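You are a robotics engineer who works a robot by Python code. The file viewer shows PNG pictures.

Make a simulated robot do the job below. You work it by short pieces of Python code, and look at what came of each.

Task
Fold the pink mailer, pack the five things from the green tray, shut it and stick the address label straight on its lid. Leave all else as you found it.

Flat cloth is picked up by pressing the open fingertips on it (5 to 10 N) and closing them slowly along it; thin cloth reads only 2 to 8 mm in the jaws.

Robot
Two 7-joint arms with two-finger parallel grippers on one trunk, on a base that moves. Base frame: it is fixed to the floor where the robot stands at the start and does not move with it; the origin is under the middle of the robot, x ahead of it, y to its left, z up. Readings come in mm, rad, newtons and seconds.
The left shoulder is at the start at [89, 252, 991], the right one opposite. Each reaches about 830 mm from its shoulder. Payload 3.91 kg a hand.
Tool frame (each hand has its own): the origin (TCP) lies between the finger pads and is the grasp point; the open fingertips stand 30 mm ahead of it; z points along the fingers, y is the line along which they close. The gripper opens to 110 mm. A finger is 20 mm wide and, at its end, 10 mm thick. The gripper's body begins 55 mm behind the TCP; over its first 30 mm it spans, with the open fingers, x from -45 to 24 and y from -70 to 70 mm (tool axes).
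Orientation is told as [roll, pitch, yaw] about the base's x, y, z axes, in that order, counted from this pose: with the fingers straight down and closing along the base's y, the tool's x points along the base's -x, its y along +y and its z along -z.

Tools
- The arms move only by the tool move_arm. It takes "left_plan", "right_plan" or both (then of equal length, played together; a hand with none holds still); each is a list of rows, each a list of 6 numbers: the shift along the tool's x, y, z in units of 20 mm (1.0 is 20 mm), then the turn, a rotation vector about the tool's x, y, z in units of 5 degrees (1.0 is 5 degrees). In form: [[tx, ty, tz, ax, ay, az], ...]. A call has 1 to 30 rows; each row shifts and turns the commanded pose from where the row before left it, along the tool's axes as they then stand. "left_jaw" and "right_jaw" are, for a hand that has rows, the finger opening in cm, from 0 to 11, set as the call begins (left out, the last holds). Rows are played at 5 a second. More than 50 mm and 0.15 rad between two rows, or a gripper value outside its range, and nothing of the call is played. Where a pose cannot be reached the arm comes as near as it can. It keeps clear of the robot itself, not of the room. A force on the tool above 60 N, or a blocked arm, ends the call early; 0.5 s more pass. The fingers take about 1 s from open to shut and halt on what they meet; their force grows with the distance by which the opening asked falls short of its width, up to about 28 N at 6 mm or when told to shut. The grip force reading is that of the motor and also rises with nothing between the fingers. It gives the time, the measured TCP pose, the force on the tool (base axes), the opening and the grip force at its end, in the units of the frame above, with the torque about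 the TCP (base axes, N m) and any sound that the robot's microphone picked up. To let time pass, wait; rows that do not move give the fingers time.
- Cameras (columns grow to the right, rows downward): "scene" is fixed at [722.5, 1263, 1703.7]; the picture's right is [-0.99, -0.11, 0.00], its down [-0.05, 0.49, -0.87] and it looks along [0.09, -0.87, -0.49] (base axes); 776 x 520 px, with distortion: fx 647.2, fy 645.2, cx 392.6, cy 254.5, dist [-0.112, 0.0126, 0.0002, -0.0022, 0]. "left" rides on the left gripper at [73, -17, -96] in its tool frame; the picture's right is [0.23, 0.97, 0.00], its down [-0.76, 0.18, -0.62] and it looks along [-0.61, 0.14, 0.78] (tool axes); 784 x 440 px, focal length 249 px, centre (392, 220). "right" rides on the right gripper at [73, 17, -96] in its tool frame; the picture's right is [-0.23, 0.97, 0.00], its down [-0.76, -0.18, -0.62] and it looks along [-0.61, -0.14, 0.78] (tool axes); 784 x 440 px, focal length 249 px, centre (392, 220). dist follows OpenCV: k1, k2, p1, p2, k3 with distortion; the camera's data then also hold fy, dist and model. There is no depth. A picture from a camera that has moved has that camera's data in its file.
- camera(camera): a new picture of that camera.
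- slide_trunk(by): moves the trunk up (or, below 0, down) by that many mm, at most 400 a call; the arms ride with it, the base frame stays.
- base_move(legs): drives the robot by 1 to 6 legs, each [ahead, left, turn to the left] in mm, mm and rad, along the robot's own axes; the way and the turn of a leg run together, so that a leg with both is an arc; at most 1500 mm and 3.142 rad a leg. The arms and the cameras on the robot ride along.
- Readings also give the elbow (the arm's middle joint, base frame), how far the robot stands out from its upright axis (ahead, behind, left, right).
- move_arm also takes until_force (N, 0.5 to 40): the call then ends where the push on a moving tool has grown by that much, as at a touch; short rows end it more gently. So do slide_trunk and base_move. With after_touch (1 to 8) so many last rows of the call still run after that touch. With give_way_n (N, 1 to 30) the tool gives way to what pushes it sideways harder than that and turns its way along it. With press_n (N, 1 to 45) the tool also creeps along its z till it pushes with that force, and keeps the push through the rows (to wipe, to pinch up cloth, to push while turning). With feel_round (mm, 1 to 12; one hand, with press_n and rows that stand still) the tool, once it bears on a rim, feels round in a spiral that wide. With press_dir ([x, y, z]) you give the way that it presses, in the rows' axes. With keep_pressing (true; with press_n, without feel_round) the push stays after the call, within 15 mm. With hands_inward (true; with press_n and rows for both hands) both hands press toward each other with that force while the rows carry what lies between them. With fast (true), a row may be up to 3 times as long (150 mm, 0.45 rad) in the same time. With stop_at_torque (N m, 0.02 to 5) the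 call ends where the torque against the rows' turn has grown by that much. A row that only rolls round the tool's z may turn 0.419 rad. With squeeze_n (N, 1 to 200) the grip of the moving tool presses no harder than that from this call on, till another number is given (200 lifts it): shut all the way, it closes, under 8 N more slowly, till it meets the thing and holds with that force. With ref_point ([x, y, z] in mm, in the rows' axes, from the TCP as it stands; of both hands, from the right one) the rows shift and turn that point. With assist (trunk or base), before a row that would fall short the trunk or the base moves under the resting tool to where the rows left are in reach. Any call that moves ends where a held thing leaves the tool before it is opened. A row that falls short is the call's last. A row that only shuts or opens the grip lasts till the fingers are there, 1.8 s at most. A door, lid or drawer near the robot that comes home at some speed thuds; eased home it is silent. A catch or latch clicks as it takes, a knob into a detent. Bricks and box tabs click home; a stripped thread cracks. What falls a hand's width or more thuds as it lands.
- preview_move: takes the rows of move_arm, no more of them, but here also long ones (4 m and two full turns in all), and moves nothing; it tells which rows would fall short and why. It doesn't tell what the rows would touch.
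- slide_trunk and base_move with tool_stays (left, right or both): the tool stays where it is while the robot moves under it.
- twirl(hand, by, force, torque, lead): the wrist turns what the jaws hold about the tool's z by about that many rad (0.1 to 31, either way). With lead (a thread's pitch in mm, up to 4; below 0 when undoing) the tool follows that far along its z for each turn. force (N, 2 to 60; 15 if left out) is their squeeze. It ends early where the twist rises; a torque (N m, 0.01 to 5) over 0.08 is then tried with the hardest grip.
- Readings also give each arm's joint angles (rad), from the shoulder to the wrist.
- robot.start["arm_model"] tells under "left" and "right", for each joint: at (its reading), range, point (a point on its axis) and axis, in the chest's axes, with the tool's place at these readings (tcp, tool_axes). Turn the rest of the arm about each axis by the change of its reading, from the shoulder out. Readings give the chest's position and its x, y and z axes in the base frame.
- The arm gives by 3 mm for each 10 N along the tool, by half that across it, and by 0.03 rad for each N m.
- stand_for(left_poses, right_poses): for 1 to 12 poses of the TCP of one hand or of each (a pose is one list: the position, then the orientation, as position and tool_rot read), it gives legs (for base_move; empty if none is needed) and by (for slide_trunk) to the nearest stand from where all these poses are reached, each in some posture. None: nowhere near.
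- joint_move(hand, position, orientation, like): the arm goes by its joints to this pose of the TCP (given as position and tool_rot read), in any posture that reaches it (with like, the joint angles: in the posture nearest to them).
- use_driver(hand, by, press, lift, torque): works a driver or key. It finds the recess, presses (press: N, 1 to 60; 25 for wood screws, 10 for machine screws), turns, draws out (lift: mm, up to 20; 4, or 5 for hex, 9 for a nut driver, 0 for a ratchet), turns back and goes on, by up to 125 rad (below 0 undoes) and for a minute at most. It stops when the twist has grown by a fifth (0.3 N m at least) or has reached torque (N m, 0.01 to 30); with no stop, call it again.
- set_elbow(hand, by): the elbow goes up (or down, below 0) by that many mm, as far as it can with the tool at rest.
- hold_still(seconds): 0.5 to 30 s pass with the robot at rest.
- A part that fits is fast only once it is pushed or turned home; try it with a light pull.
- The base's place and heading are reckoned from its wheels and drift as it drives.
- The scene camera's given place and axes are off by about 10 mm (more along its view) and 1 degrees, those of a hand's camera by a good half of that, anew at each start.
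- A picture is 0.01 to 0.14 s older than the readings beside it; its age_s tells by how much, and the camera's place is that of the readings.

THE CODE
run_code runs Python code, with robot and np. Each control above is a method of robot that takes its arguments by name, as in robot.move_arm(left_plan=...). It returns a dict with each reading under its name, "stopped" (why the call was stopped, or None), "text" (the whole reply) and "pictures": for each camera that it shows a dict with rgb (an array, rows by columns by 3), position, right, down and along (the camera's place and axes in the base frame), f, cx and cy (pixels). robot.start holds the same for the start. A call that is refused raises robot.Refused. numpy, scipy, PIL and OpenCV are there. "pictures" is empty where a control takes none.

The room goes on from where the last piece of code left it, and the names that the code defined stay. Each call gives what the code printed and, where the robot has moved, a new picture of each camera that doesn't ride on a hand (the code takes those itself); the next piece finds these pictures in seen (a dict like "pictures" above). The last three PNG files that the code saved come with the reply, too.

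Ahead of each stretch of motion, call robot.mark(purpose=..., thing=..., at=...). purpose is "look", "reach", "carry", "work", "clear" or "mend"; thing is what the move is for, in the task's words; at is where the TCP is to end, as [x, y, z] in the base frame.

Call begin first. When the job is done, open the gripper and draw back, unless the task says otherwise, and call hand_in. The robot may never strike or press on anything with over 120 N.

Request:
begin()

```text
The code runs in /workdir/runs/start0.
time_s: 0.0
left_position: [431.2, 42.2, 1104.6]
left_tool_rot: [0.0, 0.0, 0.0]
left_contact_force: [0.3, -0.1, -0.8]
left_ft_torque: [-0.03, 0.03, 0.02]
left_width: 110.0
left_finger_force: 0.1
left_joint angles: [2.679, 0.258, -1.227, 1.536, -1.077, 2.011, -1.669]
left_elbow: [378.9, 311.3, 1153.7]
right_position: [335.0, -272.8, 1173.1]
right_tool_rot: [-0.001, 0.0, 0.002]
right_contact_force: [0.0, 0.0, 0.5]
right_ft_torque: [-0.02, 0.01, 0.0]
right_width: 109.9
right_finger_force: 0.0
right_joint angles: [0.634, 2.423, 0.75, 1.798, 2.618, -1.843, 0.737]
right_elbow: [108.0, -455.2, 1254.3]
trunk travel left (down, up): [-250.0, 264.0]
robot x, y, heading: [2.1, 2.2, 0.001]
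stands out: [480.0, 321.0, 381.0, 537.0]
chest position: [74.6, -0.5, 1003.3]
chest axes: [[0.8068, 0.0, -0.5908], [0.0, 1.0, 0.0], [0.5908, 0.0, 0.8068]]
at 0 s; pictures: scene
```

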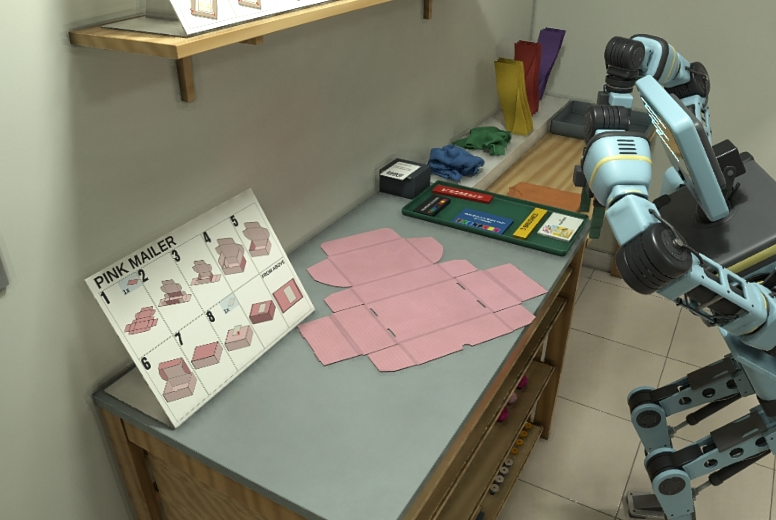

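```python
from PIL import Image
import cv2
print(robot.start.keys())
print(robot.start["arm_model"])
def save(p,name,scale=1,crop=None):
    a=p['rgb'] if isinstance(p,dict) else p
    im=Image.fromarray(np.asarray(a).astype(np.uint8))
    if crop: im=im.crop(crop)
    if scale!=1: im=im.resize((int(im.width*scale),int(im.height*scale)),Image.LANCZOS)
    im.save(name)
L=robot.camera(camera='left'); R=robot.camera(camera='right')
print(L.keys())
pl=L['pictures']['left']; pr=R['pictures']['right']
print({k:v for k,v in pl.items() if k!='rgb'})
sc=robot.start['pictures']['scene']
print({k:v for k,v in sc.items() if k!='rgb'})
save(pl,'l.png',2); save(pr,'r.png',2); save(sc,'s.png',4,(70,170,330,440))
```

```text
dict_keys(['stopped', 'text', 'time_s', 'left_position', 'left_tool_rot', 'left_contact_force', 'left_ft_torque', 'left_width', 'left_finger_force', 'left_joint angles', 'left_elbow', 'right_position', 'right_tool_rot', 'right_contact_force', 'right_ft_torque', 'right_width', 'right_finger_force', 'right_joint angles', 'right_elbow', 'trunk travel left (down, up)', 'robot x, y, heading', 'stands out', 'chest position', 'chest axes', 'pictures', 'arm_model'])
{'left': {'at': [2.67873, 0.25779, -1.22627, 1.53624, -1.07757, 2.00992, -1.66853], 'range': [[-1.15192, 2.96706], [-0.40143, 2.56563], [-2.56563, 2.56563], [0.03491, 2.51327], [-2.86234, 2.86234], [-2.00713, 2.00713], [-3.00197, 3.00197]], 'point': [[20.0, 182.0, 0.0], [20.0, 252.0, 0.0], [63.1, 277.5, 86.4], [157.8, 309.5, 298.9], [153.3, 229.6, 363.3], [115.6, 41.4, 445.9], [148.1, 41.4, 401.5]], 'axis': [[0.0, -1.0, 0.0], [-0.8948, 0.0, 0.4465], [-0.4317, -0.2549, -0.8652], [0.8807, -0.3266, -0.3432], [0.1801, 0.9008, -0.3951], [0.8029, 0.0974, 0.5881], [-0.5909, 0.0, 0.8067]], 'slides': [False, False, False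, False, False, False, False], 'tcp': [227.9, 41.4, 292.6], 'tool_axes': [[-0.8067, 0.0001, -0.5909], [0.0001, 1.0, 0.0001], [0.5909, 0.0, -0.8067]]}, 'right': {'at': [0.63286, 2.42287, 0.75014, 1.79682, 2.61817, -1.84307, 0.73723], 'range': [[-1.15192, 2.96706], [-0.40143, 2.56563], [-2.56563, 2.56563], [0.03491, 2.51327], [-2.86234, 2.86234], [-2.00713, 2.00713], [-3.00197, 3.00197]], 'point': [[20.0, -182.0, 0.0], [20.0, -252.0, 0.0], [-24.4, -317.7, 60.6], [-118.4, -455.7, 225.8], [-88.4, -407.8, 311.7], [-1.5, -272.5, 445.0], [31.0, -272.5, 400.7]], 'axis': [[0.0, -1.0, 0.0], [-0.8063, 0.0, -0.5915], [-0.4452, -0.6584, 0.6069], [-0.8346, 0.5506, -0.0149], [0.4159, 0.6477, 0.6384], [0.5423, -0.7401, 0.3976], [0.5913, 0.0, -0.8065]], 'slides': [False, False, False, False, False, False, False], 'tcp': [110.9, -272.6, 291.8], 'tool_axes': [[-0.8065, -0.0002, -0.5913], [-0.0002, 1.0, -0.0001], [0.5913, 0.0, -0.8065]]}}
dict_keys(['stopped', 'text', 'taken', 'pictures'])
{'position': array([ 358.4,   24.1, 1199.9]), 'right': array([-0.2261,  0.9741,  0.    ]), 'down': array([0.7625, 0.1769, 0.6223]), 'along': array([ 0.6062,  0.1407, -0.7828]), 'f': 249.3, 'cx': 392.0, 'cy': 220.0, 'age_s': 0.033}
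{'position': array([ 722.5, 1263. , 1703.7]), 'right': array([-0.9944, -0.1055,  0.    ]), 'down': array([-0.052 ,  0.4901, -0.8701]), 'along': array([ 0.0918, -0.8653, -0.4929]), 'f': 647.2, 'cx': 392.6, 'cy': 254.5, 'fy': 645.2, 'dist': array([-0.112 ,  0.0126,  0.0002, -0.0022,  0.    ]), 'model': 'radial', 'age_s': 0.047}
at 0 s; pictures: l.png, r.png, s.png
```

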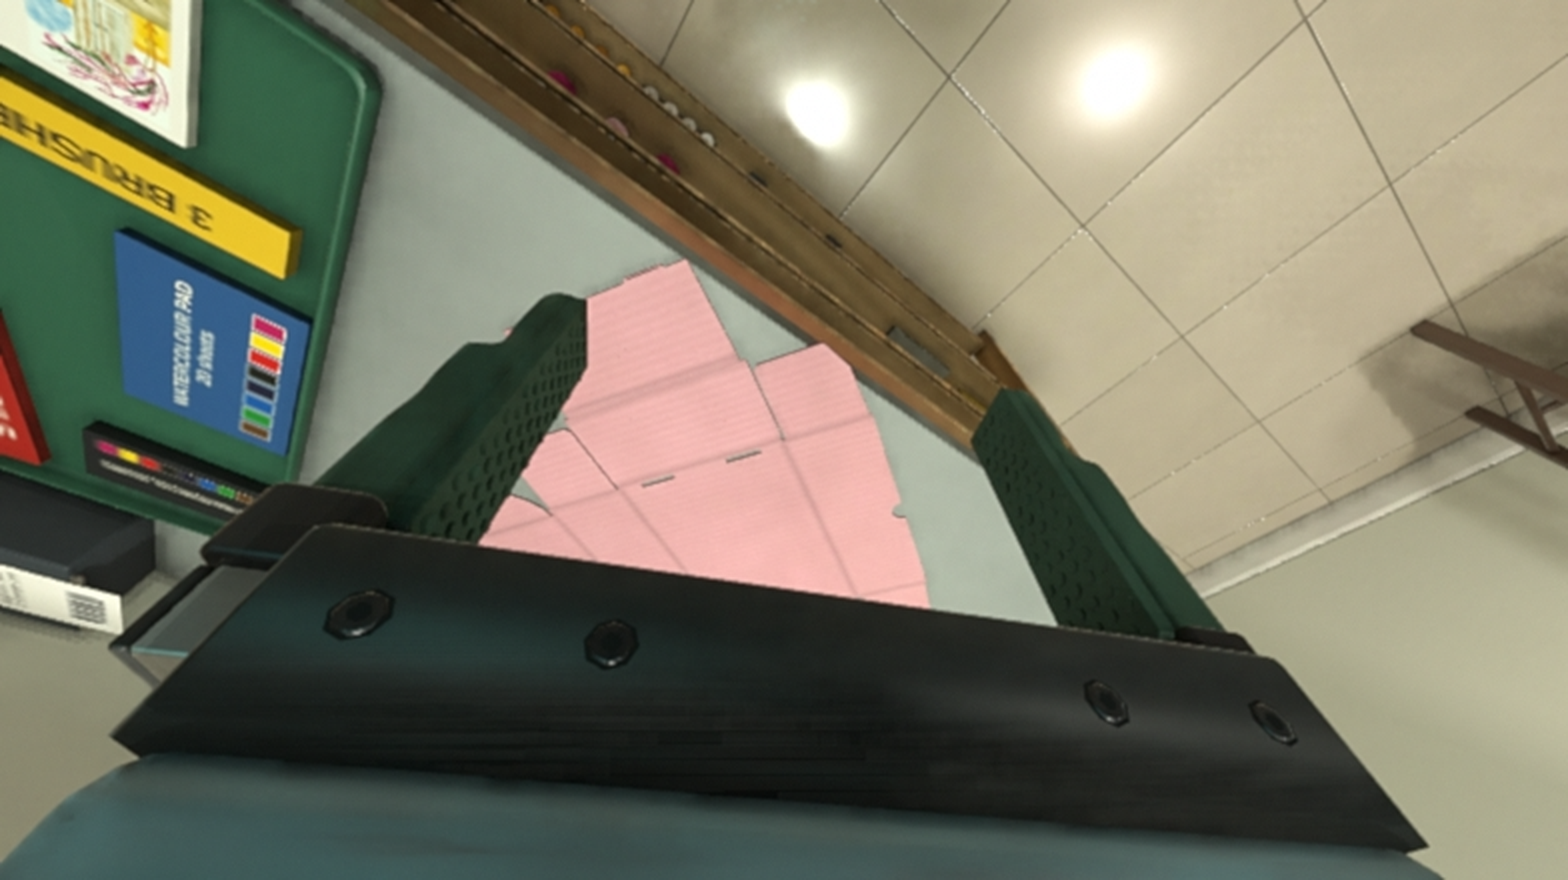

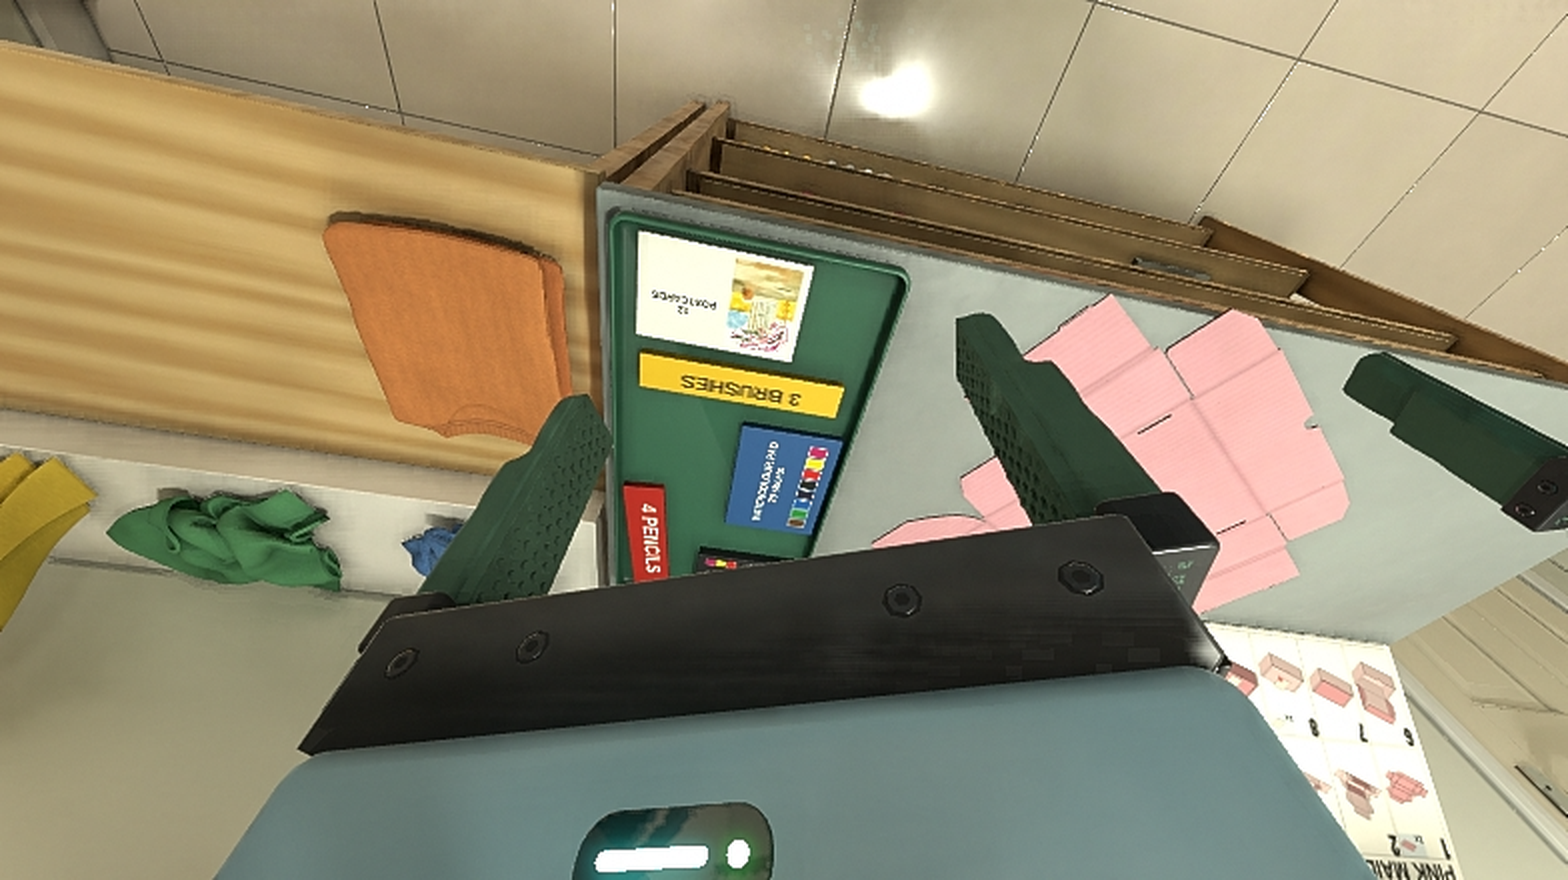

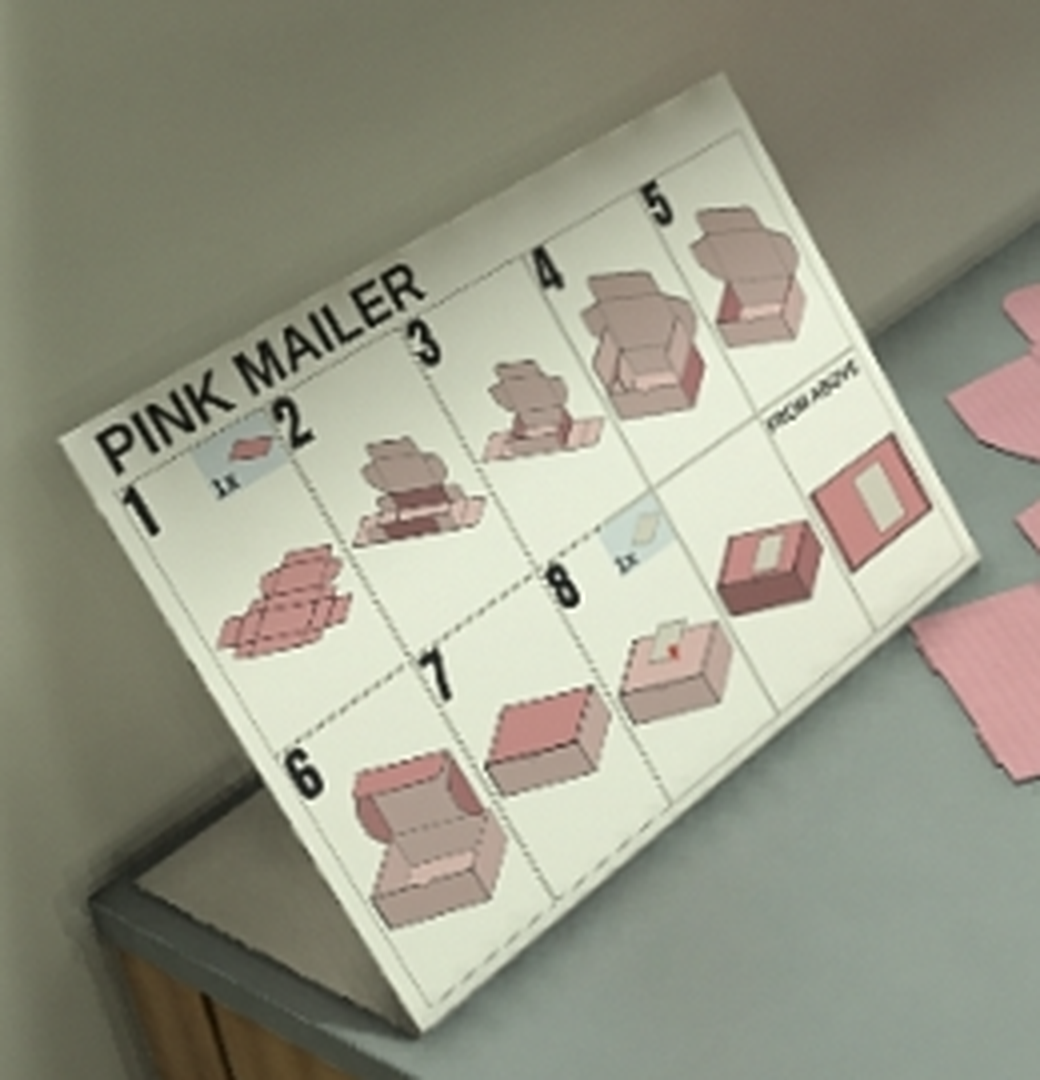

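```python
def ray(p,u,v):
    if 'dist' in p and p['dist'] is not None:
        K=np.array([[p['f'],0,p['cx']],[0,p.get('fy',p['f']),p['cy']],[0,0,1.]])
        x,y=cv2.undistortPoints(np.array([[[u,v]]],float),K,np.array(p['dist'],float))[0,0]
    else:
        x=(u-p['cx'])/p['f']; y=(v-p['cy'])/p['f']
    d=np.array(p['along'])+x*np.array(p['right'])+y*np.array(p['down'])
    return np.array(p['position'],float), d/np.linalg.norm(d)
def onz(p,u,v,z):
    o,d=ray(p,u,v); return o+d*(z-o[2])/d[2]
def proj(p,P):
    P=np.atleast_2d(np.array(P,float))-np.array(p['position'])
    X=P@np.array(p['right']); Y=P@np.array(p['down']); Z=P@np.array(p['along'])
    x=X/Z;y=Y/Z
    if 'dist' in p and p['dist'] is not None:
        k1,k2,p1,p2,k3=p['dist']; r2=x*x+y*y; c=1+k1*r2+k2*r2*r2+k3*r2**3
        x,y=x*c+2*p1*x*y+p2*(r2+2*x*x), y*c+p1*(r2+2*y*y)+2*p2*x*y
    return np.stack([p['f']*x+p['cx'],p.get('fy',p['f'])*y+p['cy']],1)
def tri(*obs):
    A=np.zeros((3,3));b=np.zeros(3);rs=[]
    for p,u,v in obs:
        o,d=ray(p,u,v);M=np.eye(3)-np.outer(d,d);A+=M;b+=M@o;rs.append((o,d))
    P=np.linalg.solve(A,b)
    return P,[float(np.linalg.norm(np.cross(P-o,d))) for o,d in rs]
def zoom(p,name,crop,scale,step=20):
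    from PIL import ImageDraw
    a=p['rgb'] if isinstance(p,dict) else p
    im=Image.fromarray(np.asarray(a).astype(np.uint8)).crop(crop)
    im=im.resize((int(im.width*scale),int(im.height*scale)),Image.BICUBIC)
    d=ImageDraw.Draw(im)
    for u in range((crop[0]//step+1)*step,crop[2],step):
        X=(u+0.5-crop[0])*scale; d.line([(X,0),(X,10)],fill=(255,255,0)); d.text((X+2,10),str(u),fill=(255,255,0))
    for v in range((crop[1]//step+1)*step,crop[3],step):
        Y=(v+0.5-crop[1])*scale; d.line([(0,Y),(10,Y)],fill=(255,255,0)); d.text((12,Y-5),str(v),fill=(255,255,0))
    im.save(name)
zoom(sc,'s.png',(280,210,560,385),5)
zoom(sc,'s2.png',(360,140,600,265),6)
zoom(pr,'r.png',(420,130,700,320),5)
```

```text
at 0 s; pictures: s.png, s2.png, r.png
```

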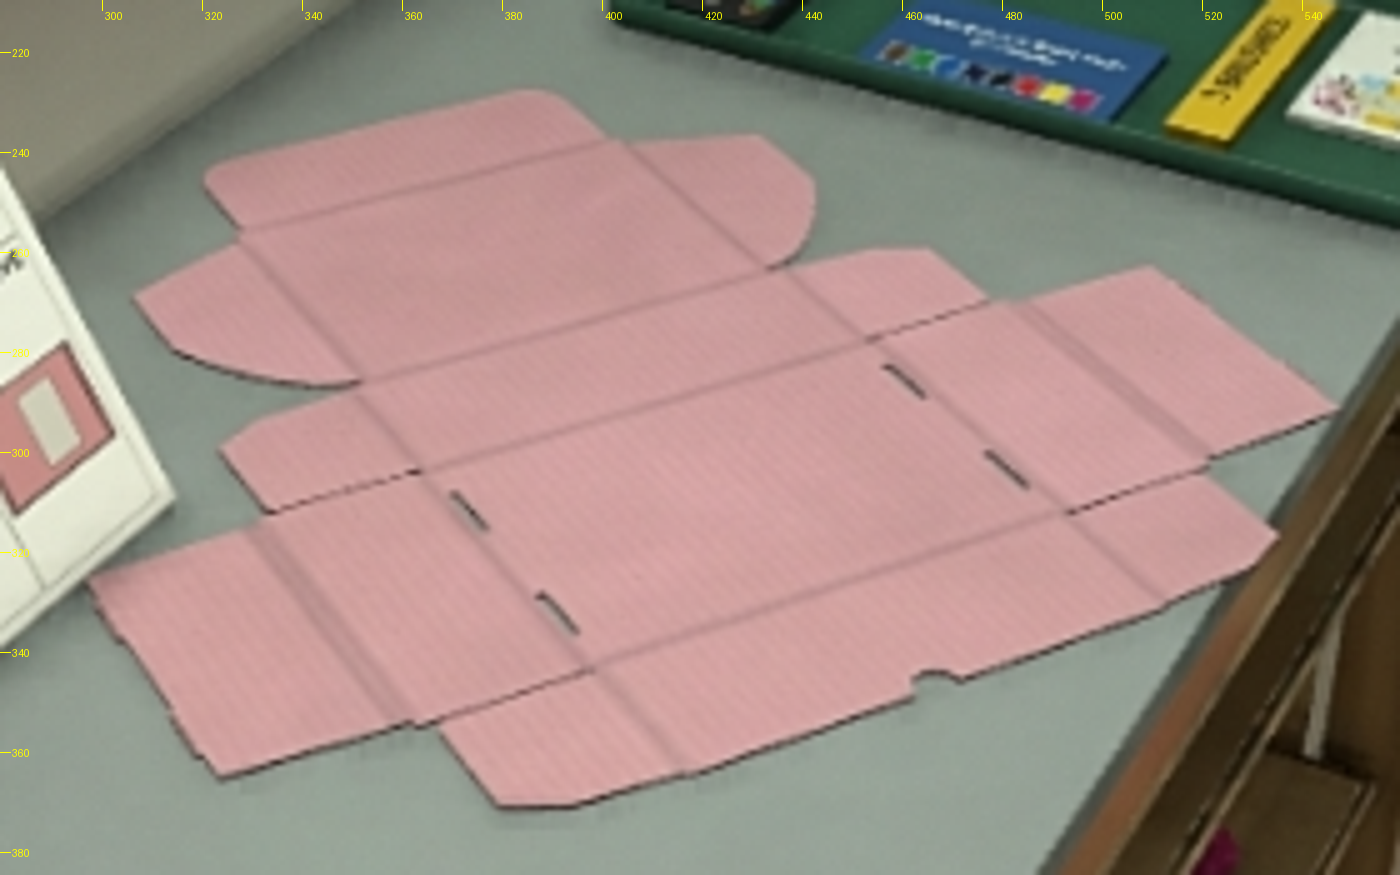

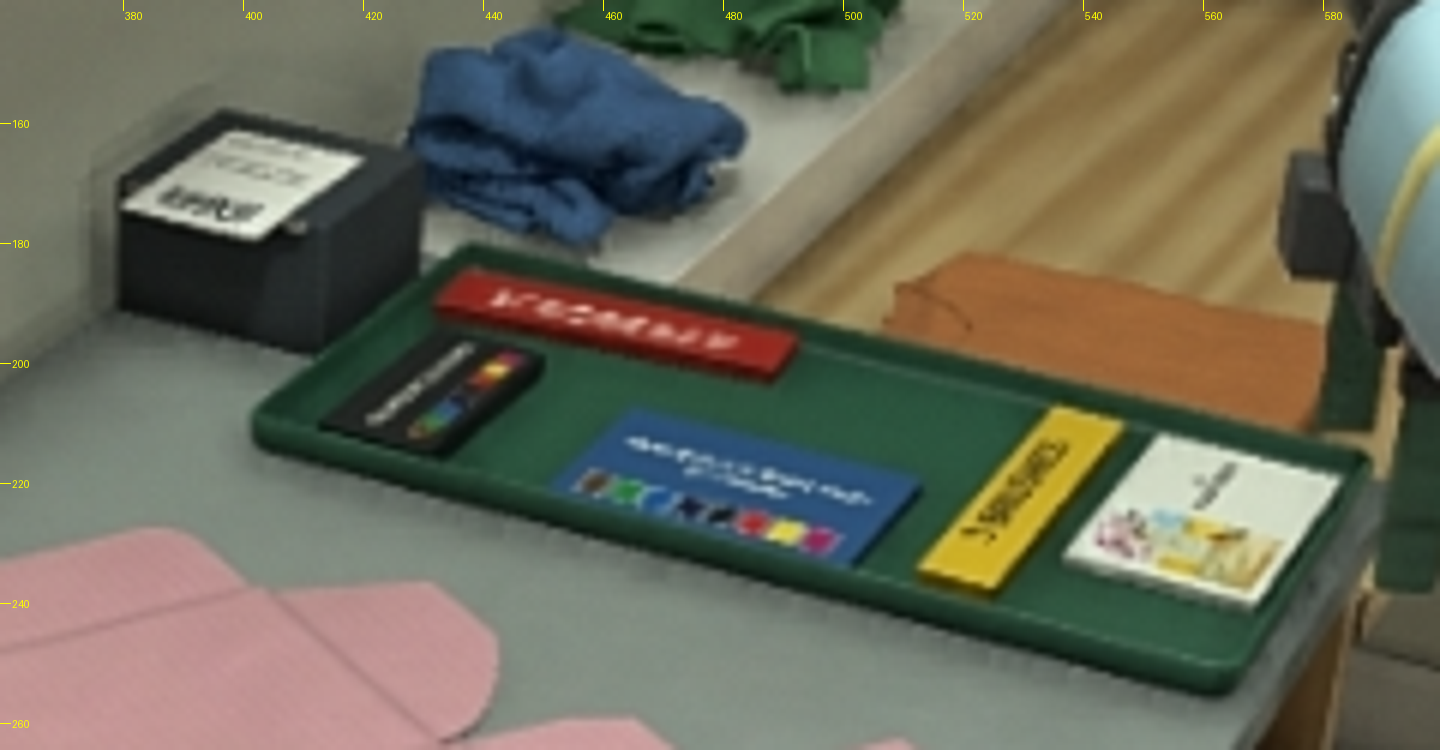

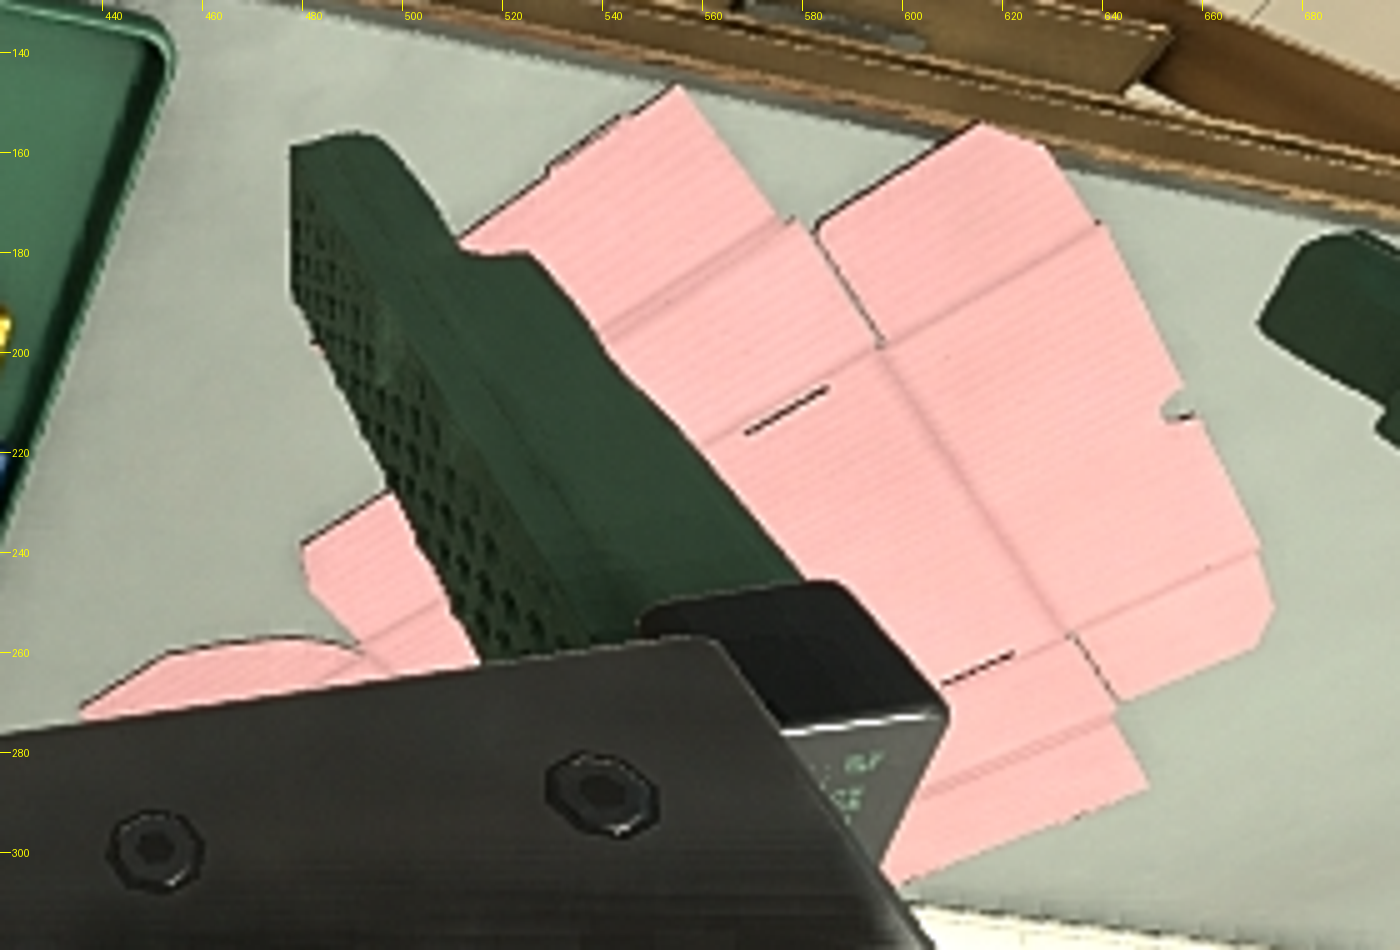

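```python
zoom(pl,'l.png',(230,115,490,315),5)
def S(x,y): return (280+x/5-0.5,210+y/5-0.5)
def Rr(x,y): return (420+x/5-0.5,130+y/5-0.5)
pairs={'FR':(S(1068,513),Rr(880,347)),'FL':(S(595,669),Rr(1070,635)),'notch':(S(935,675),Rr(1170,410)),
'inR_front':(S(1338,408),Rr(679,85)),'inL_front':(S(222,777),Rr(1149,788)),'earFRtip':(S(1278,535),Rr(982,122)),'earBR':(S(930,248),Rr(301,543))}
for k,(a,b) in pairs.items():
    P,e=tri((sc,*a),(pr,*b)); print(k,P.round(1),np.round(e,1))
```

```text
FR [616.6  57.9 876.1] [9.5 9.5]
FL [816.7 191.7 872.8] [10.2 10.2]
notch [675.8 180.  874.4] [8.5 8.5]
inR_front [486.3 -37.8 880.6] [9.7 9.7]
inL_front [958.4 277.1 871.5] [10.1 10.1]
earFRtip [523.6  65.  877.3] [8.6 8.6]
earBR [ 677.5 -160.2  877.8] [15.7 15.7]
at 0 s; pictures: l.png
```

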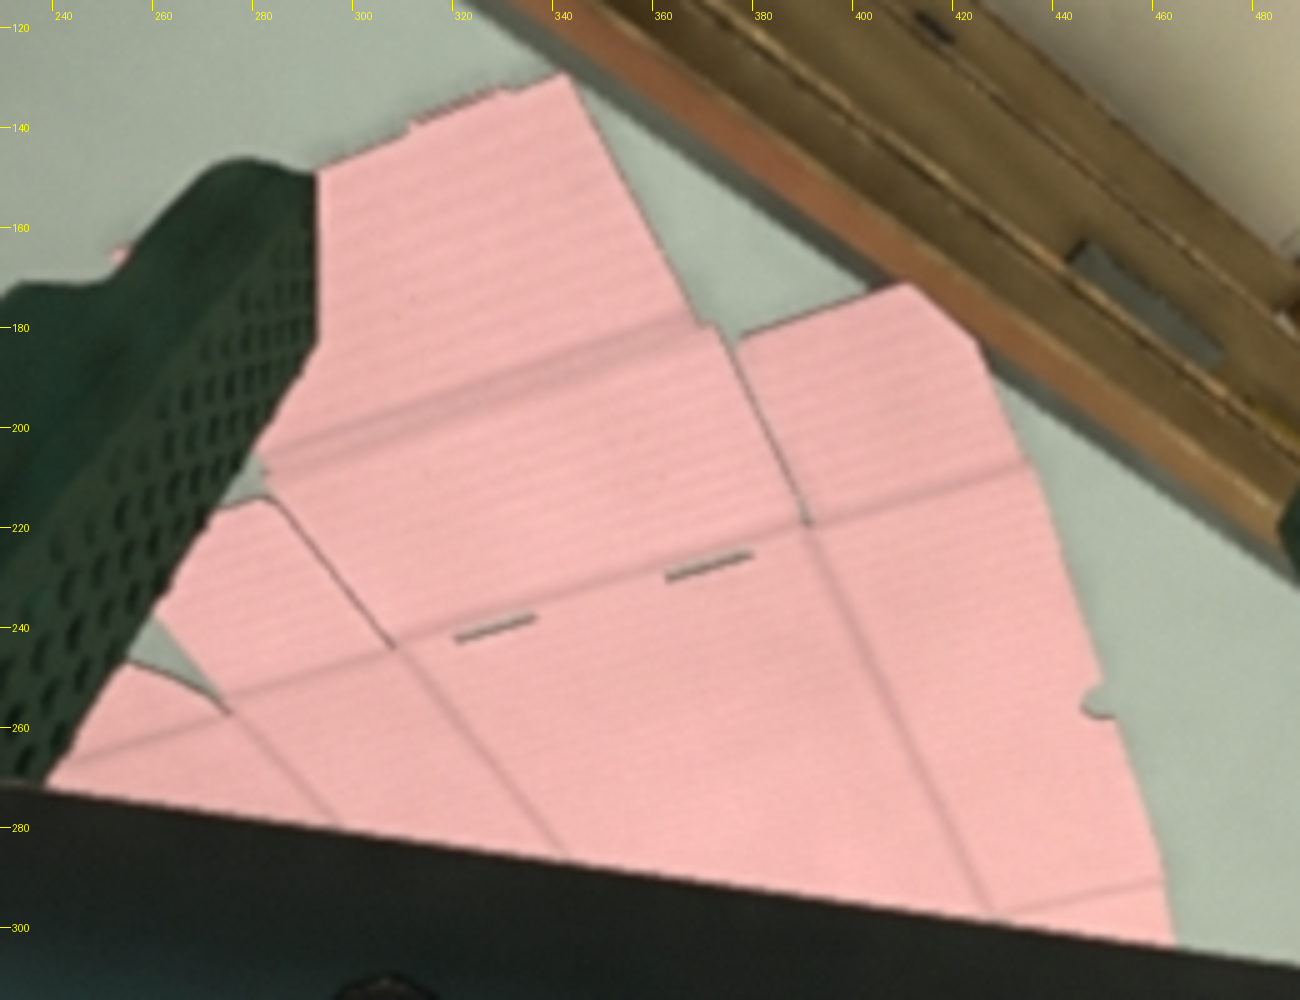

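```python
def Ll(x,y): return (230+x/5-0.5,115+y/5-0.5)
from scipy.spatial.transform import Rotation as Rot
from scipy.optimize import least_squares
obs={
'FR':{'s':S(1068,513),'r':Rr(880,347),'l':Ll(808,526)},
'FL':{'s':S(595,669),'r':Rr(1070,635),'l':Ll(993,912)},
'BR':{'s':S(872,339),'l':Ll(396,649)},
'BL':{'s':S(420,471)},
'inR_f':{'s':S(1338,408),'r':Rr(679,85),'l':Ll(567,72)},
'inR_b':{'s':S(1152,265)},
'inL_f':{'s':S(222,777),'r':Rr(1149,788)},
'inL_b':{'s':S(88,580)},
'earFR_a':{'s':S(1278,535),'r':Rr(982,122),'l':Ll(911,282)},
'earFR_b':{'s':S(1245,571),'r':Rr(1044,146),'l':Ll(975,339)},
'earFR_c':{'s':S(1203,473),'r':Rr(816,228),'l':Ll(738,341)},
'earFL_a':{'s':S(499,808),'r':Rr(1257,647)},
'earFL_b':{'s':S(574,807),'r':Rr(1274,606)},
'earFL_c':{'s':S(438,724),'r':Rr(1121,701)},
'fwR':{'s':S(1165,603),'r':Rr(1100,225),'l':Ll(1031,464)},
'fwL':{'s':S(685,774),'r':Rr(1259,549),'l':Ll(1161,880)},
'earBR_a':{'s':S(930,248),'r':Rr(301,543)},
'earBL_a':{'s':S(219,449)},
'earBL_c':{'s':S(270,513)},
'slotRF_f':{'s':S(1028,487),'r':Rr(828,388),'l':Ll(751,551)},
'slotRF_b':{'s':S(986,452),'r':Rr(745,433),'l':Ll(666,575)},
'slotRB_f':{'s':S(925,397),'l':Ll(535,615)},
'slotRB_b':{'s':S(885,366),'l':Ll(455,638)},
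'slotLF_f':{'s':S(577,634),'r':Rr(1014,653)},
'slotLF_b':{'s':S(538,594),'r':Rr(942,684)},
'slotLB_f':{'s':S(486,530)},'slotLB_b':{'s':S(453,492)},
'bwR':{'s':S(780,268),'r':Rr(362,653),'l':Ll(231,713)},
'bwL':{'s':S(358,385)},
'lidR':{'s':S(618,141)},'lidL':{'s':S(240,234)},
'tuckR':{'s':S(548,88)},'tuckL':{'s':S(200,170)},
'dustR_a':{'s':S(760,134),'r':Rr(79,710)},'dustR_b':{'s':S(813,179),'r':Rr(168,655)},'dustL_a':{'s':S(133,296)},'dustL_b':{'s':S(172,349)},
'owR_f':{'s':S(1208,464),'r':Rr(793,218),'l':Ll(714,326)},
'owL_f':{'s':S(418,727),'r':Rr(1116,711)},
}
def adj(p,d):
    q=dict(p); Rm=Rot.from_rotvec(d[3:6]).as_matrix()
    q['position']=np.array(p['position'])+d[:3]
    for k in('right','down','along'): q[k]=Rm@np.array(p[k])
    return q
cams={'s':sc,'l':pl,'r':pr}; ck=list(cams)
names=list(obs)
x0=np.concatenate([np.zeros(18),[876.],np.concatenate([onz(sc,*obs[n]['s'],876)[:2] for n in names])])
def res(x):
    cs={k:adj(cams[k],x[6*i:6*i+6]) for i,k in enumerate(ck)}
    r=[]
    for i,k in enumerate(ck):
        s=1 if k=='s' else 0.55
        r+=list(x[6*i:6*i+3]/(8*s))+list(x[6*i+3:6*i+6]/(0.012*s))
    for j,n in enumerate(names):
        P=[x[19+2*j],x[20+2*j],x[18]]
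        for k,uv in obs[n].items(): r+=list((proj(cs[k],P)[0]-uv)/0.5)
    return np.array(r)
so=least_squares(res,x0); x=so.x
print(so.cost, x[:18].reshape(3,6).round(4), x[18])
W={n:x[19+2*j:21+2*j] for j,n in enumerate(names)}
c=(W['FR']+W['FL']+W['BR']+W['BL'])/4
ex=(W['inR_f']-W['inL_f'])+(W['inR_b']-W['inL_b']); ex/=np.linalg.norm(ex); ey=np.array([-ex[1],ex[0]])
print(c,ex,np.degrees(np.arctan2(ey[1],ey[0])))
for n in names: print(n,W[n].round(0),np.round([(W[n]-c)@ex,(W[n]-c)@ey],1))
scA=adj(sc,x[:6]); plA=adj(pl,x[6:12]); prA=adj(pr,x[12:18]); zt=x[18]; dS=x[:6].copy()
for uv in [(585,236),(400,518),(470,413),(95,397),(240,500),(377,195),(290,252),(175,427),(315,311)]: print(uv,onz(scA,*uv,zt).round(0))
```

```text
27.62943913653273 [[ 1.4715e+00  1.2605e+00  1.4680e-01  1.9200e-02  6.7000e-03 -6.2000e-03]
 [ 4.0109e+00 -6.1826e+00 -5.4958e+00  3.5000e-03  6.6000e-03  2.9000e-03]
 [-4.4558e+00  5.8012e+00  5.4516e+00 -4.7000e-03  1.0000e-04  3.9000e-03]] 862.0676747040604
[759.23217747  76.68488713] [-0.83269961 -0.55372498] -56.37706069799727
FR [615.  78.] [119.7 -80.8]
FL [813. 210.] [-118.3  -81.1]
BR [704. -56.] [119.3  80.5]
BL [905.  76.] [-120.7   81.3]
inR_f [483. -19.] [283.  -73.7]
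inR_b [ 564. -141.] [283.2  73.3]
inL_f [954. 295.] [-282.7  -73.7]
inL_b [1036.  173.] [-283.3   73.3]
earFR_a [521.  86.] [ 193.3 -140.3]
earFR_b [535. 111.] [ 167.3 -152.5]
earFR_c [552.  41.] [192.9 -84.8]
earFL_a [842. 301.] [-193.5 -140.7]
earFL_b [813. 297.] [-166.8 -153.2]
earFL_c [873. 253.] [-192.1  -83.9]
fwR [574. 142.] [ 117.8 -156.8]
fwL [771. 273.] [-118.7 -156.6]
earBR_a [ 675. -146.] [193.8 138.4]
earBL_a [998.  68.] [-194.6  139.4]
earBL_c [966. 115.] [-193.9   82.7]
slotRF_f [631.  61.] [115.1 -58.3]
slotRF_b [649.  34.] [115.2 -25.8]
slotRB_f [678.  -9.] [115.2  25.7]
slotRB_b [696. -35.] [114.7  58.4]
slotLF_f [822. 189.] [-114.6  -58.3]
slotLF_b [841. 162.] [-115.8  -26. ]
slotLB_f [870. 118.] [-114.6   27.1]
slotLB_b [888.  90.] [-114.7   59.7]
bwR [ 752. -117.] [113.  157.7]
bwL [944.   9.] [-116.   158.4]
lidR [ 842. -240.] [106.2 309.3]
lidL [1025. -122.] [-110.7  312.5]
tuckR [ 885. -295.] [100.8 379.5]
tuckL [1058. -185.] [-103.6  383. ]
dustR_a [ 767. -256.] [178.3 281.5]
dustR_b [ 736. -210.] [177.8 225.7]
dustL_a [1066.  -58.] [-180.9  281.7]
dustL_b [1037.  -12.] [-181.9  228. ]
owR_f [548.  32.] [200.8 -80.3]
owL_f [881. 254.] [-199.6  -80.4]
(585, 236) [ 350. -304.  862.]
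(400, 518) [771. 637. 862.]
(470, 413) [665. 399. 862.]
(95, 397) [1367.  438.  862.]
(240, 500) [1024.  632.  862.]
(377, 195) [ 943. -496.  862.]
(290, 252) [1124. -133.  862.]
(175, 427) [1185.  493.  862.]
(315, 311) [1008.  116.  862.]
at 0 s; pictures: none, as the robot has not moved
```

```python
def ony(p,u,v,y):
    o,d=ray(p,u,v); return o+d*(y-o[1])/d[1]
print('knee',ony(scA,645,470,120),ony(scA,628,405,-120),'foot',onz(scA,627,497,20),'belly',ony(scA,660,300,0))
# table edge from hand cams
for p,uvs in((prA,[(300,93),(500,139),(600,157),(700,176)]),(plA,[(326,115),(404,172),(490,233)])):
    for uv in uvs: print(onz(p,*uv,zt).round(0))
def ortho(p,O,ex_,ey_,xr,yr,z,s=1.5,name=None,step=50):
    # ex_ to the right, ey_ up in picture
    xs=np.arange(xr[0],xr[1],1/s); ys=np.arange(yr[1],yr[0],-1/s)
    X,Y=np.meshgrid(xs,ys)
    P=np.stack([O[0]+X*ex_[0]+Y*ey_[0],O[1]+X*ex_[1]+Y*ey_[1],np.full_like(X,z)],-1).reshape(-1,3)
    uv=proj(p,P); bad=((P-np.array(p['position']))@np.array(p['along']))<1
    uv[bad]=-100
    uv=uv.reshape(X.shape+(2,)).astype(np.float32)
    im=cv2.remap(np.asarray(p['rgb']).astype(np.uint8),uv[...,0],uv[...,1],cv2.INTER_CUBIC)
    im=np.ascontiguousarray(im)
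    if step:
        for gx in range(int(np.ceil(xr[0]/step))*step,int(xr[1]),step):
            u=int(round((gx-xr[0])*s)); cv2.putText(im,str(gx),(u+2,12),0,0.4,(255,255,0),1)
            for gy in range(int(np.ceil(yr[0]/step))*step,int(yr[1]),step):
                v=int(round((yr[1]-gy)*s)); cv2.drawMarker(im,(u,v),(0,255,255),cv2.MARKER_CROSS,7,1)
        for gy in range(int(np.ceil(yr[0]/step))*step,int(yr[1]),step):
            v=int(round((yr[1]-gy)*s)); cv2.putText(im,str(gy),(2,v-2),0,0.4,(255,255,0),1)
    if name: Image.fromarray(im).save(name)
    return im
a=np.radians(-24.1); n_=np.array([np.cos(a),np.sin(a)]); r_=np.array([np.sin(a),-np.cos(a)])
O=np.array([521.,77.])
ortho(scA,O,r_,n_,(-680,480),(-80,700),zt,1.3,'o1.png')
ortho(prA,O,r_,n_,(-400,480),(-80,500),zt,1.5,'o2.png')
# sheet rectified
src=np.float32([[70+58/4,170+440/4],[70+723/4,170+72/4],[70+980/4,170+562/4],[70+420/4,170+1032/4]])-0.5
H=cv2.getPerspectiveTransform(src,np.float32([[0,0],[1400,0],[1400,990],[0,990]]))
Image.fromarray(cv2.warpPerspective(sc['rgb'].astype(np.uint8),H,(1400,990),flags=cv2.INTER_CUBIC)).save('sheet.png')
```

```text
knee [188.82534866 120.         426.91855554] [ 184.73559513 -120.          424.56724676] foot [ 101.4548064  -127.43738808   20.        ] belly [222.77175847   0.         867.45040663]
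[ 309. -407.  862.]
[ 449. -111.  862.]
[521.  61. 862.]
[602. 251. 862.]
[470. -41. 862.]
[525.  76. 862.]
[606. 255. 862.]
at 0 s; pictures: o1.png, o2.png, sheet.png
```

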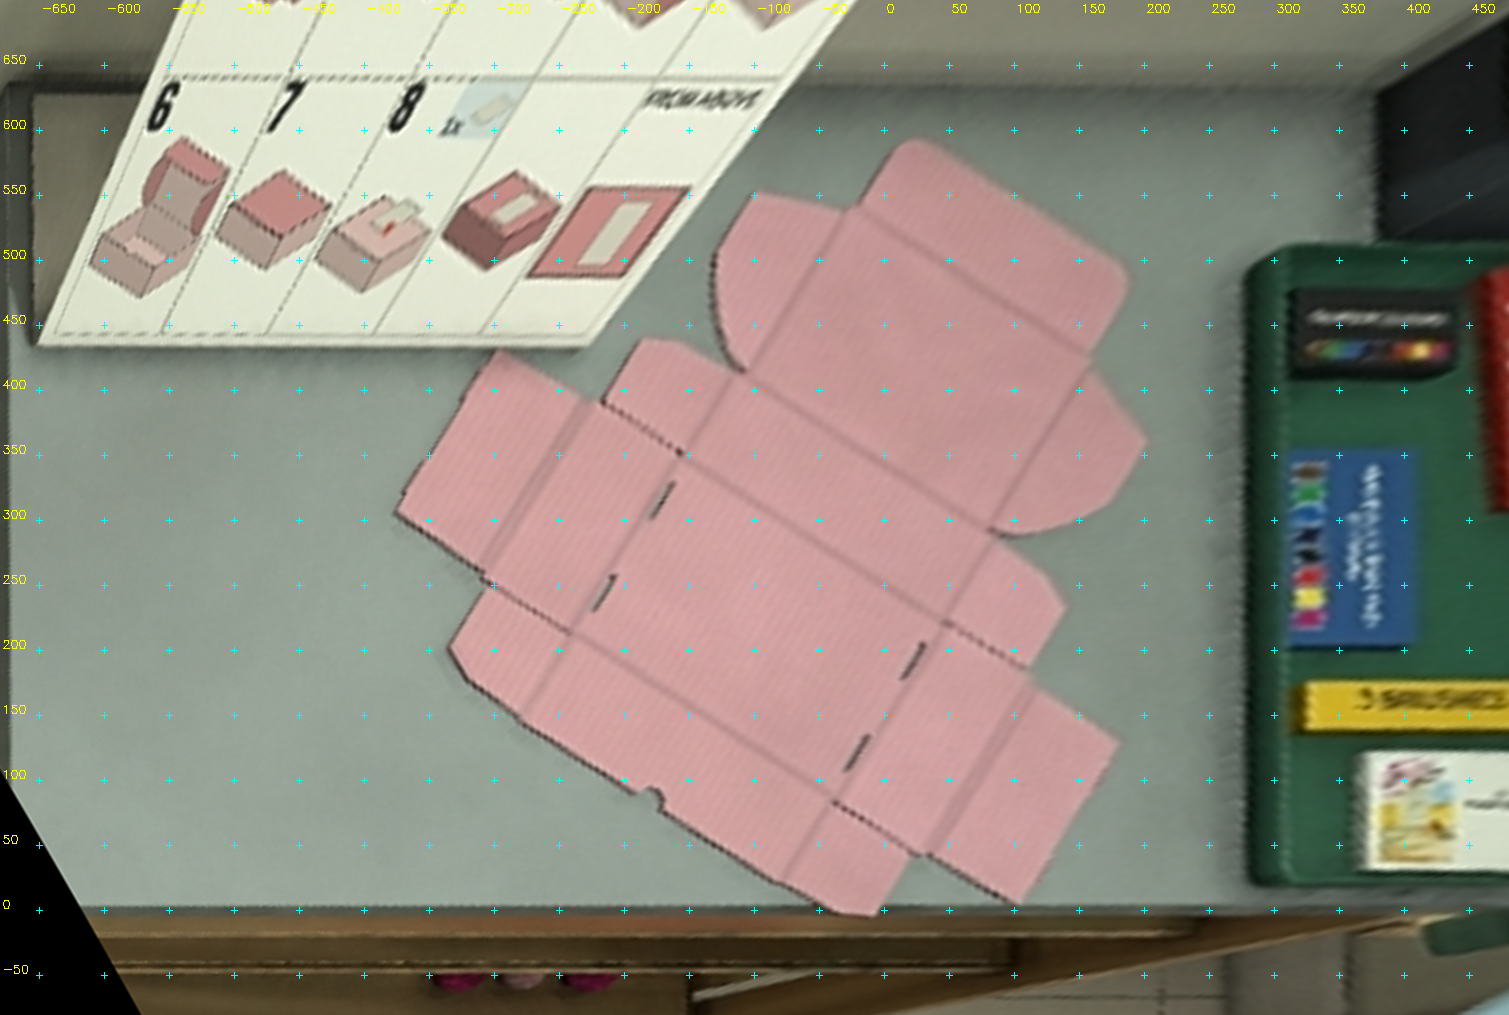

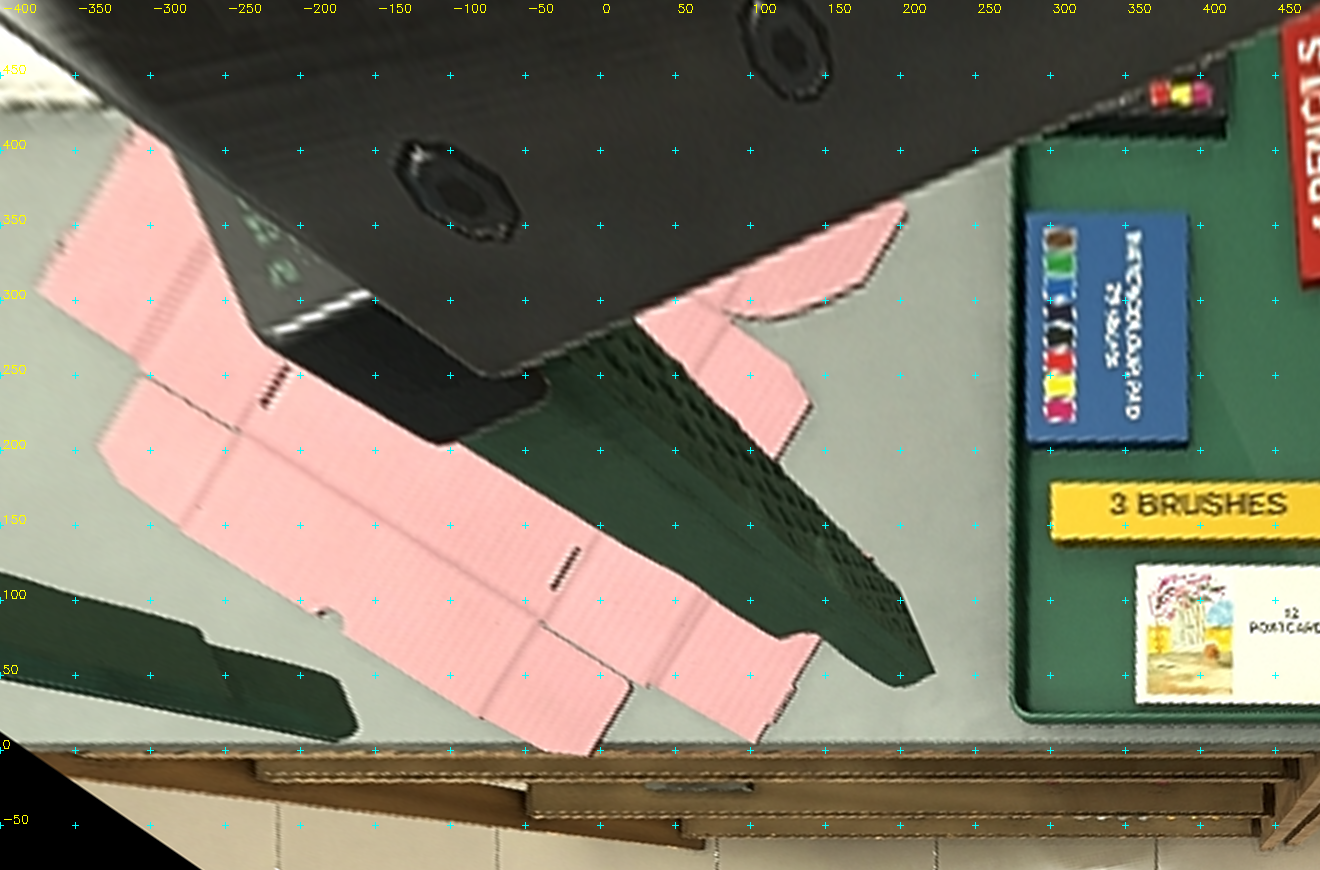

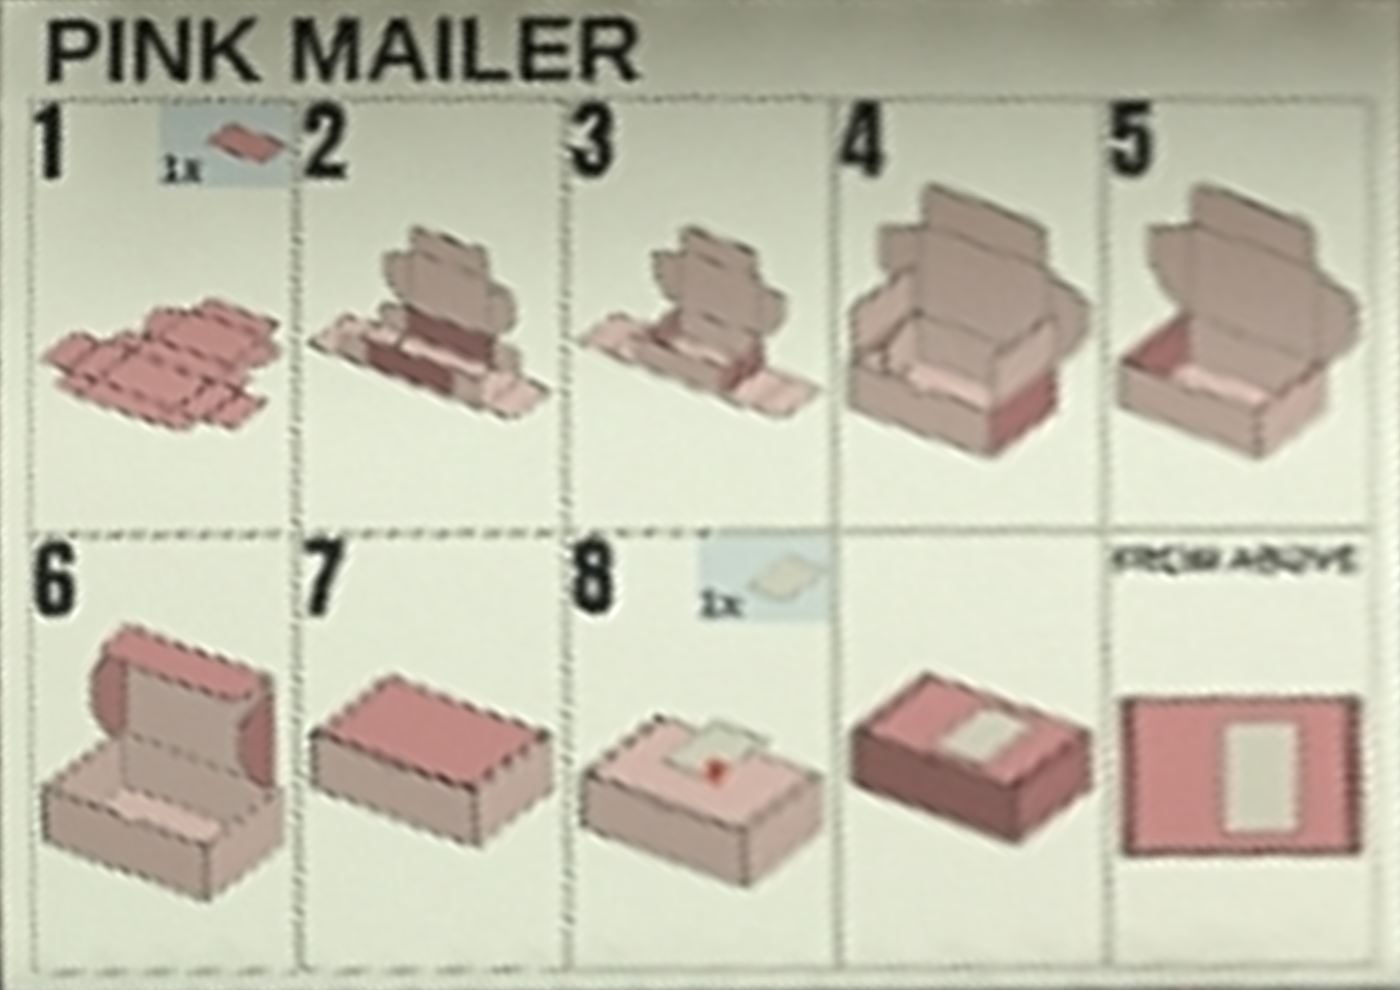

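```python
R0=np.diag([-1.,1,-1])
def rpy2R(r): return Rot.from_euler('xyz',r).as_matrix()@R0
def R2rpy(Rm): return Rot.from_matrix(Rm@R0).as_euler('xyz')
def rotv(v): return Rot.from_rotvec(np.array(v,float)).as_matrix()
def unit(v): v=np.array(v,float); return v/np.linalg.norm(v)
AM=robot.start['arm_model']
def fk(hand,q):
    m=AM[hand]; Rm=np.eye(3); t=np.zeros(3); pts=[]
    for i in range(7):
        ax=unit(m['axis'][i]); p=np.array(m['point'][i]); Ri=rotv(ax*(q[i]-m['at'][i]))
        pts.append(Rm@p+t)
        t=Rm@(p-Ri@p)+t; Rm=Rm@Ri
    return Rm@np.array(m['tcp'])+t, Rm@np.array(m['tool_axes']).T, pts
st=robot.start
Cc=np.array(st['chest axes']).T
for h in('left','right'):
    p,Rm,pts=fk(h,st[h+'_joint angles']); print(h,(Cc@p+st['chest position']).round(1),(Cc@Rm).round(2).tolist(),(Cc@pts[3]+st['chest position']).round(0))
def TB(a_,b_,z): return np.array([*(O+a_*r_+b_*n_),z])
yw=np.radians(-24.1)
lp=[list(TB(-100,100,zt+30))+[0,0,yw],list(TB(-390,100,zt+30))+[0,0,yw],list(TB(-130,220,zt+30))+[0,0,yw],list(TB(-280,350,zt+30))+[0,0,yw]]
rp=[list(TB(-100,0,zt+20))+[0,0,yw],list(TB(190,100,zt+30))+[0,0,yw],list(TB(-50,490,zt+30))+[0,-0.4,yw],list(TB(80,350,zt+30))+[0,0,yw]]
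r=robot.stand_for(left_poses=lp,right_poses=rp); print(r['text'])
print(TB(-100,-280,0))
```

```text
left [ 431.4   41.2 1104.7] [[-1.0, 0.0, -0.0], [0.0, 1.0, 0.0], [0.0, 0.0, -1.0]] [ 378.  309. 1151.]
right [ 336.2 -273.1 1173.2] [[-1.0, -0.0, 0.0], [-0.0, 1.0, -0.0], [-0.0, -0.0, -1.0]] [ 112. -456. 1255.]
legs: None
by: None
[306.23947641 282.61594663   0.        ]
at 0 s; pictures: scene
```

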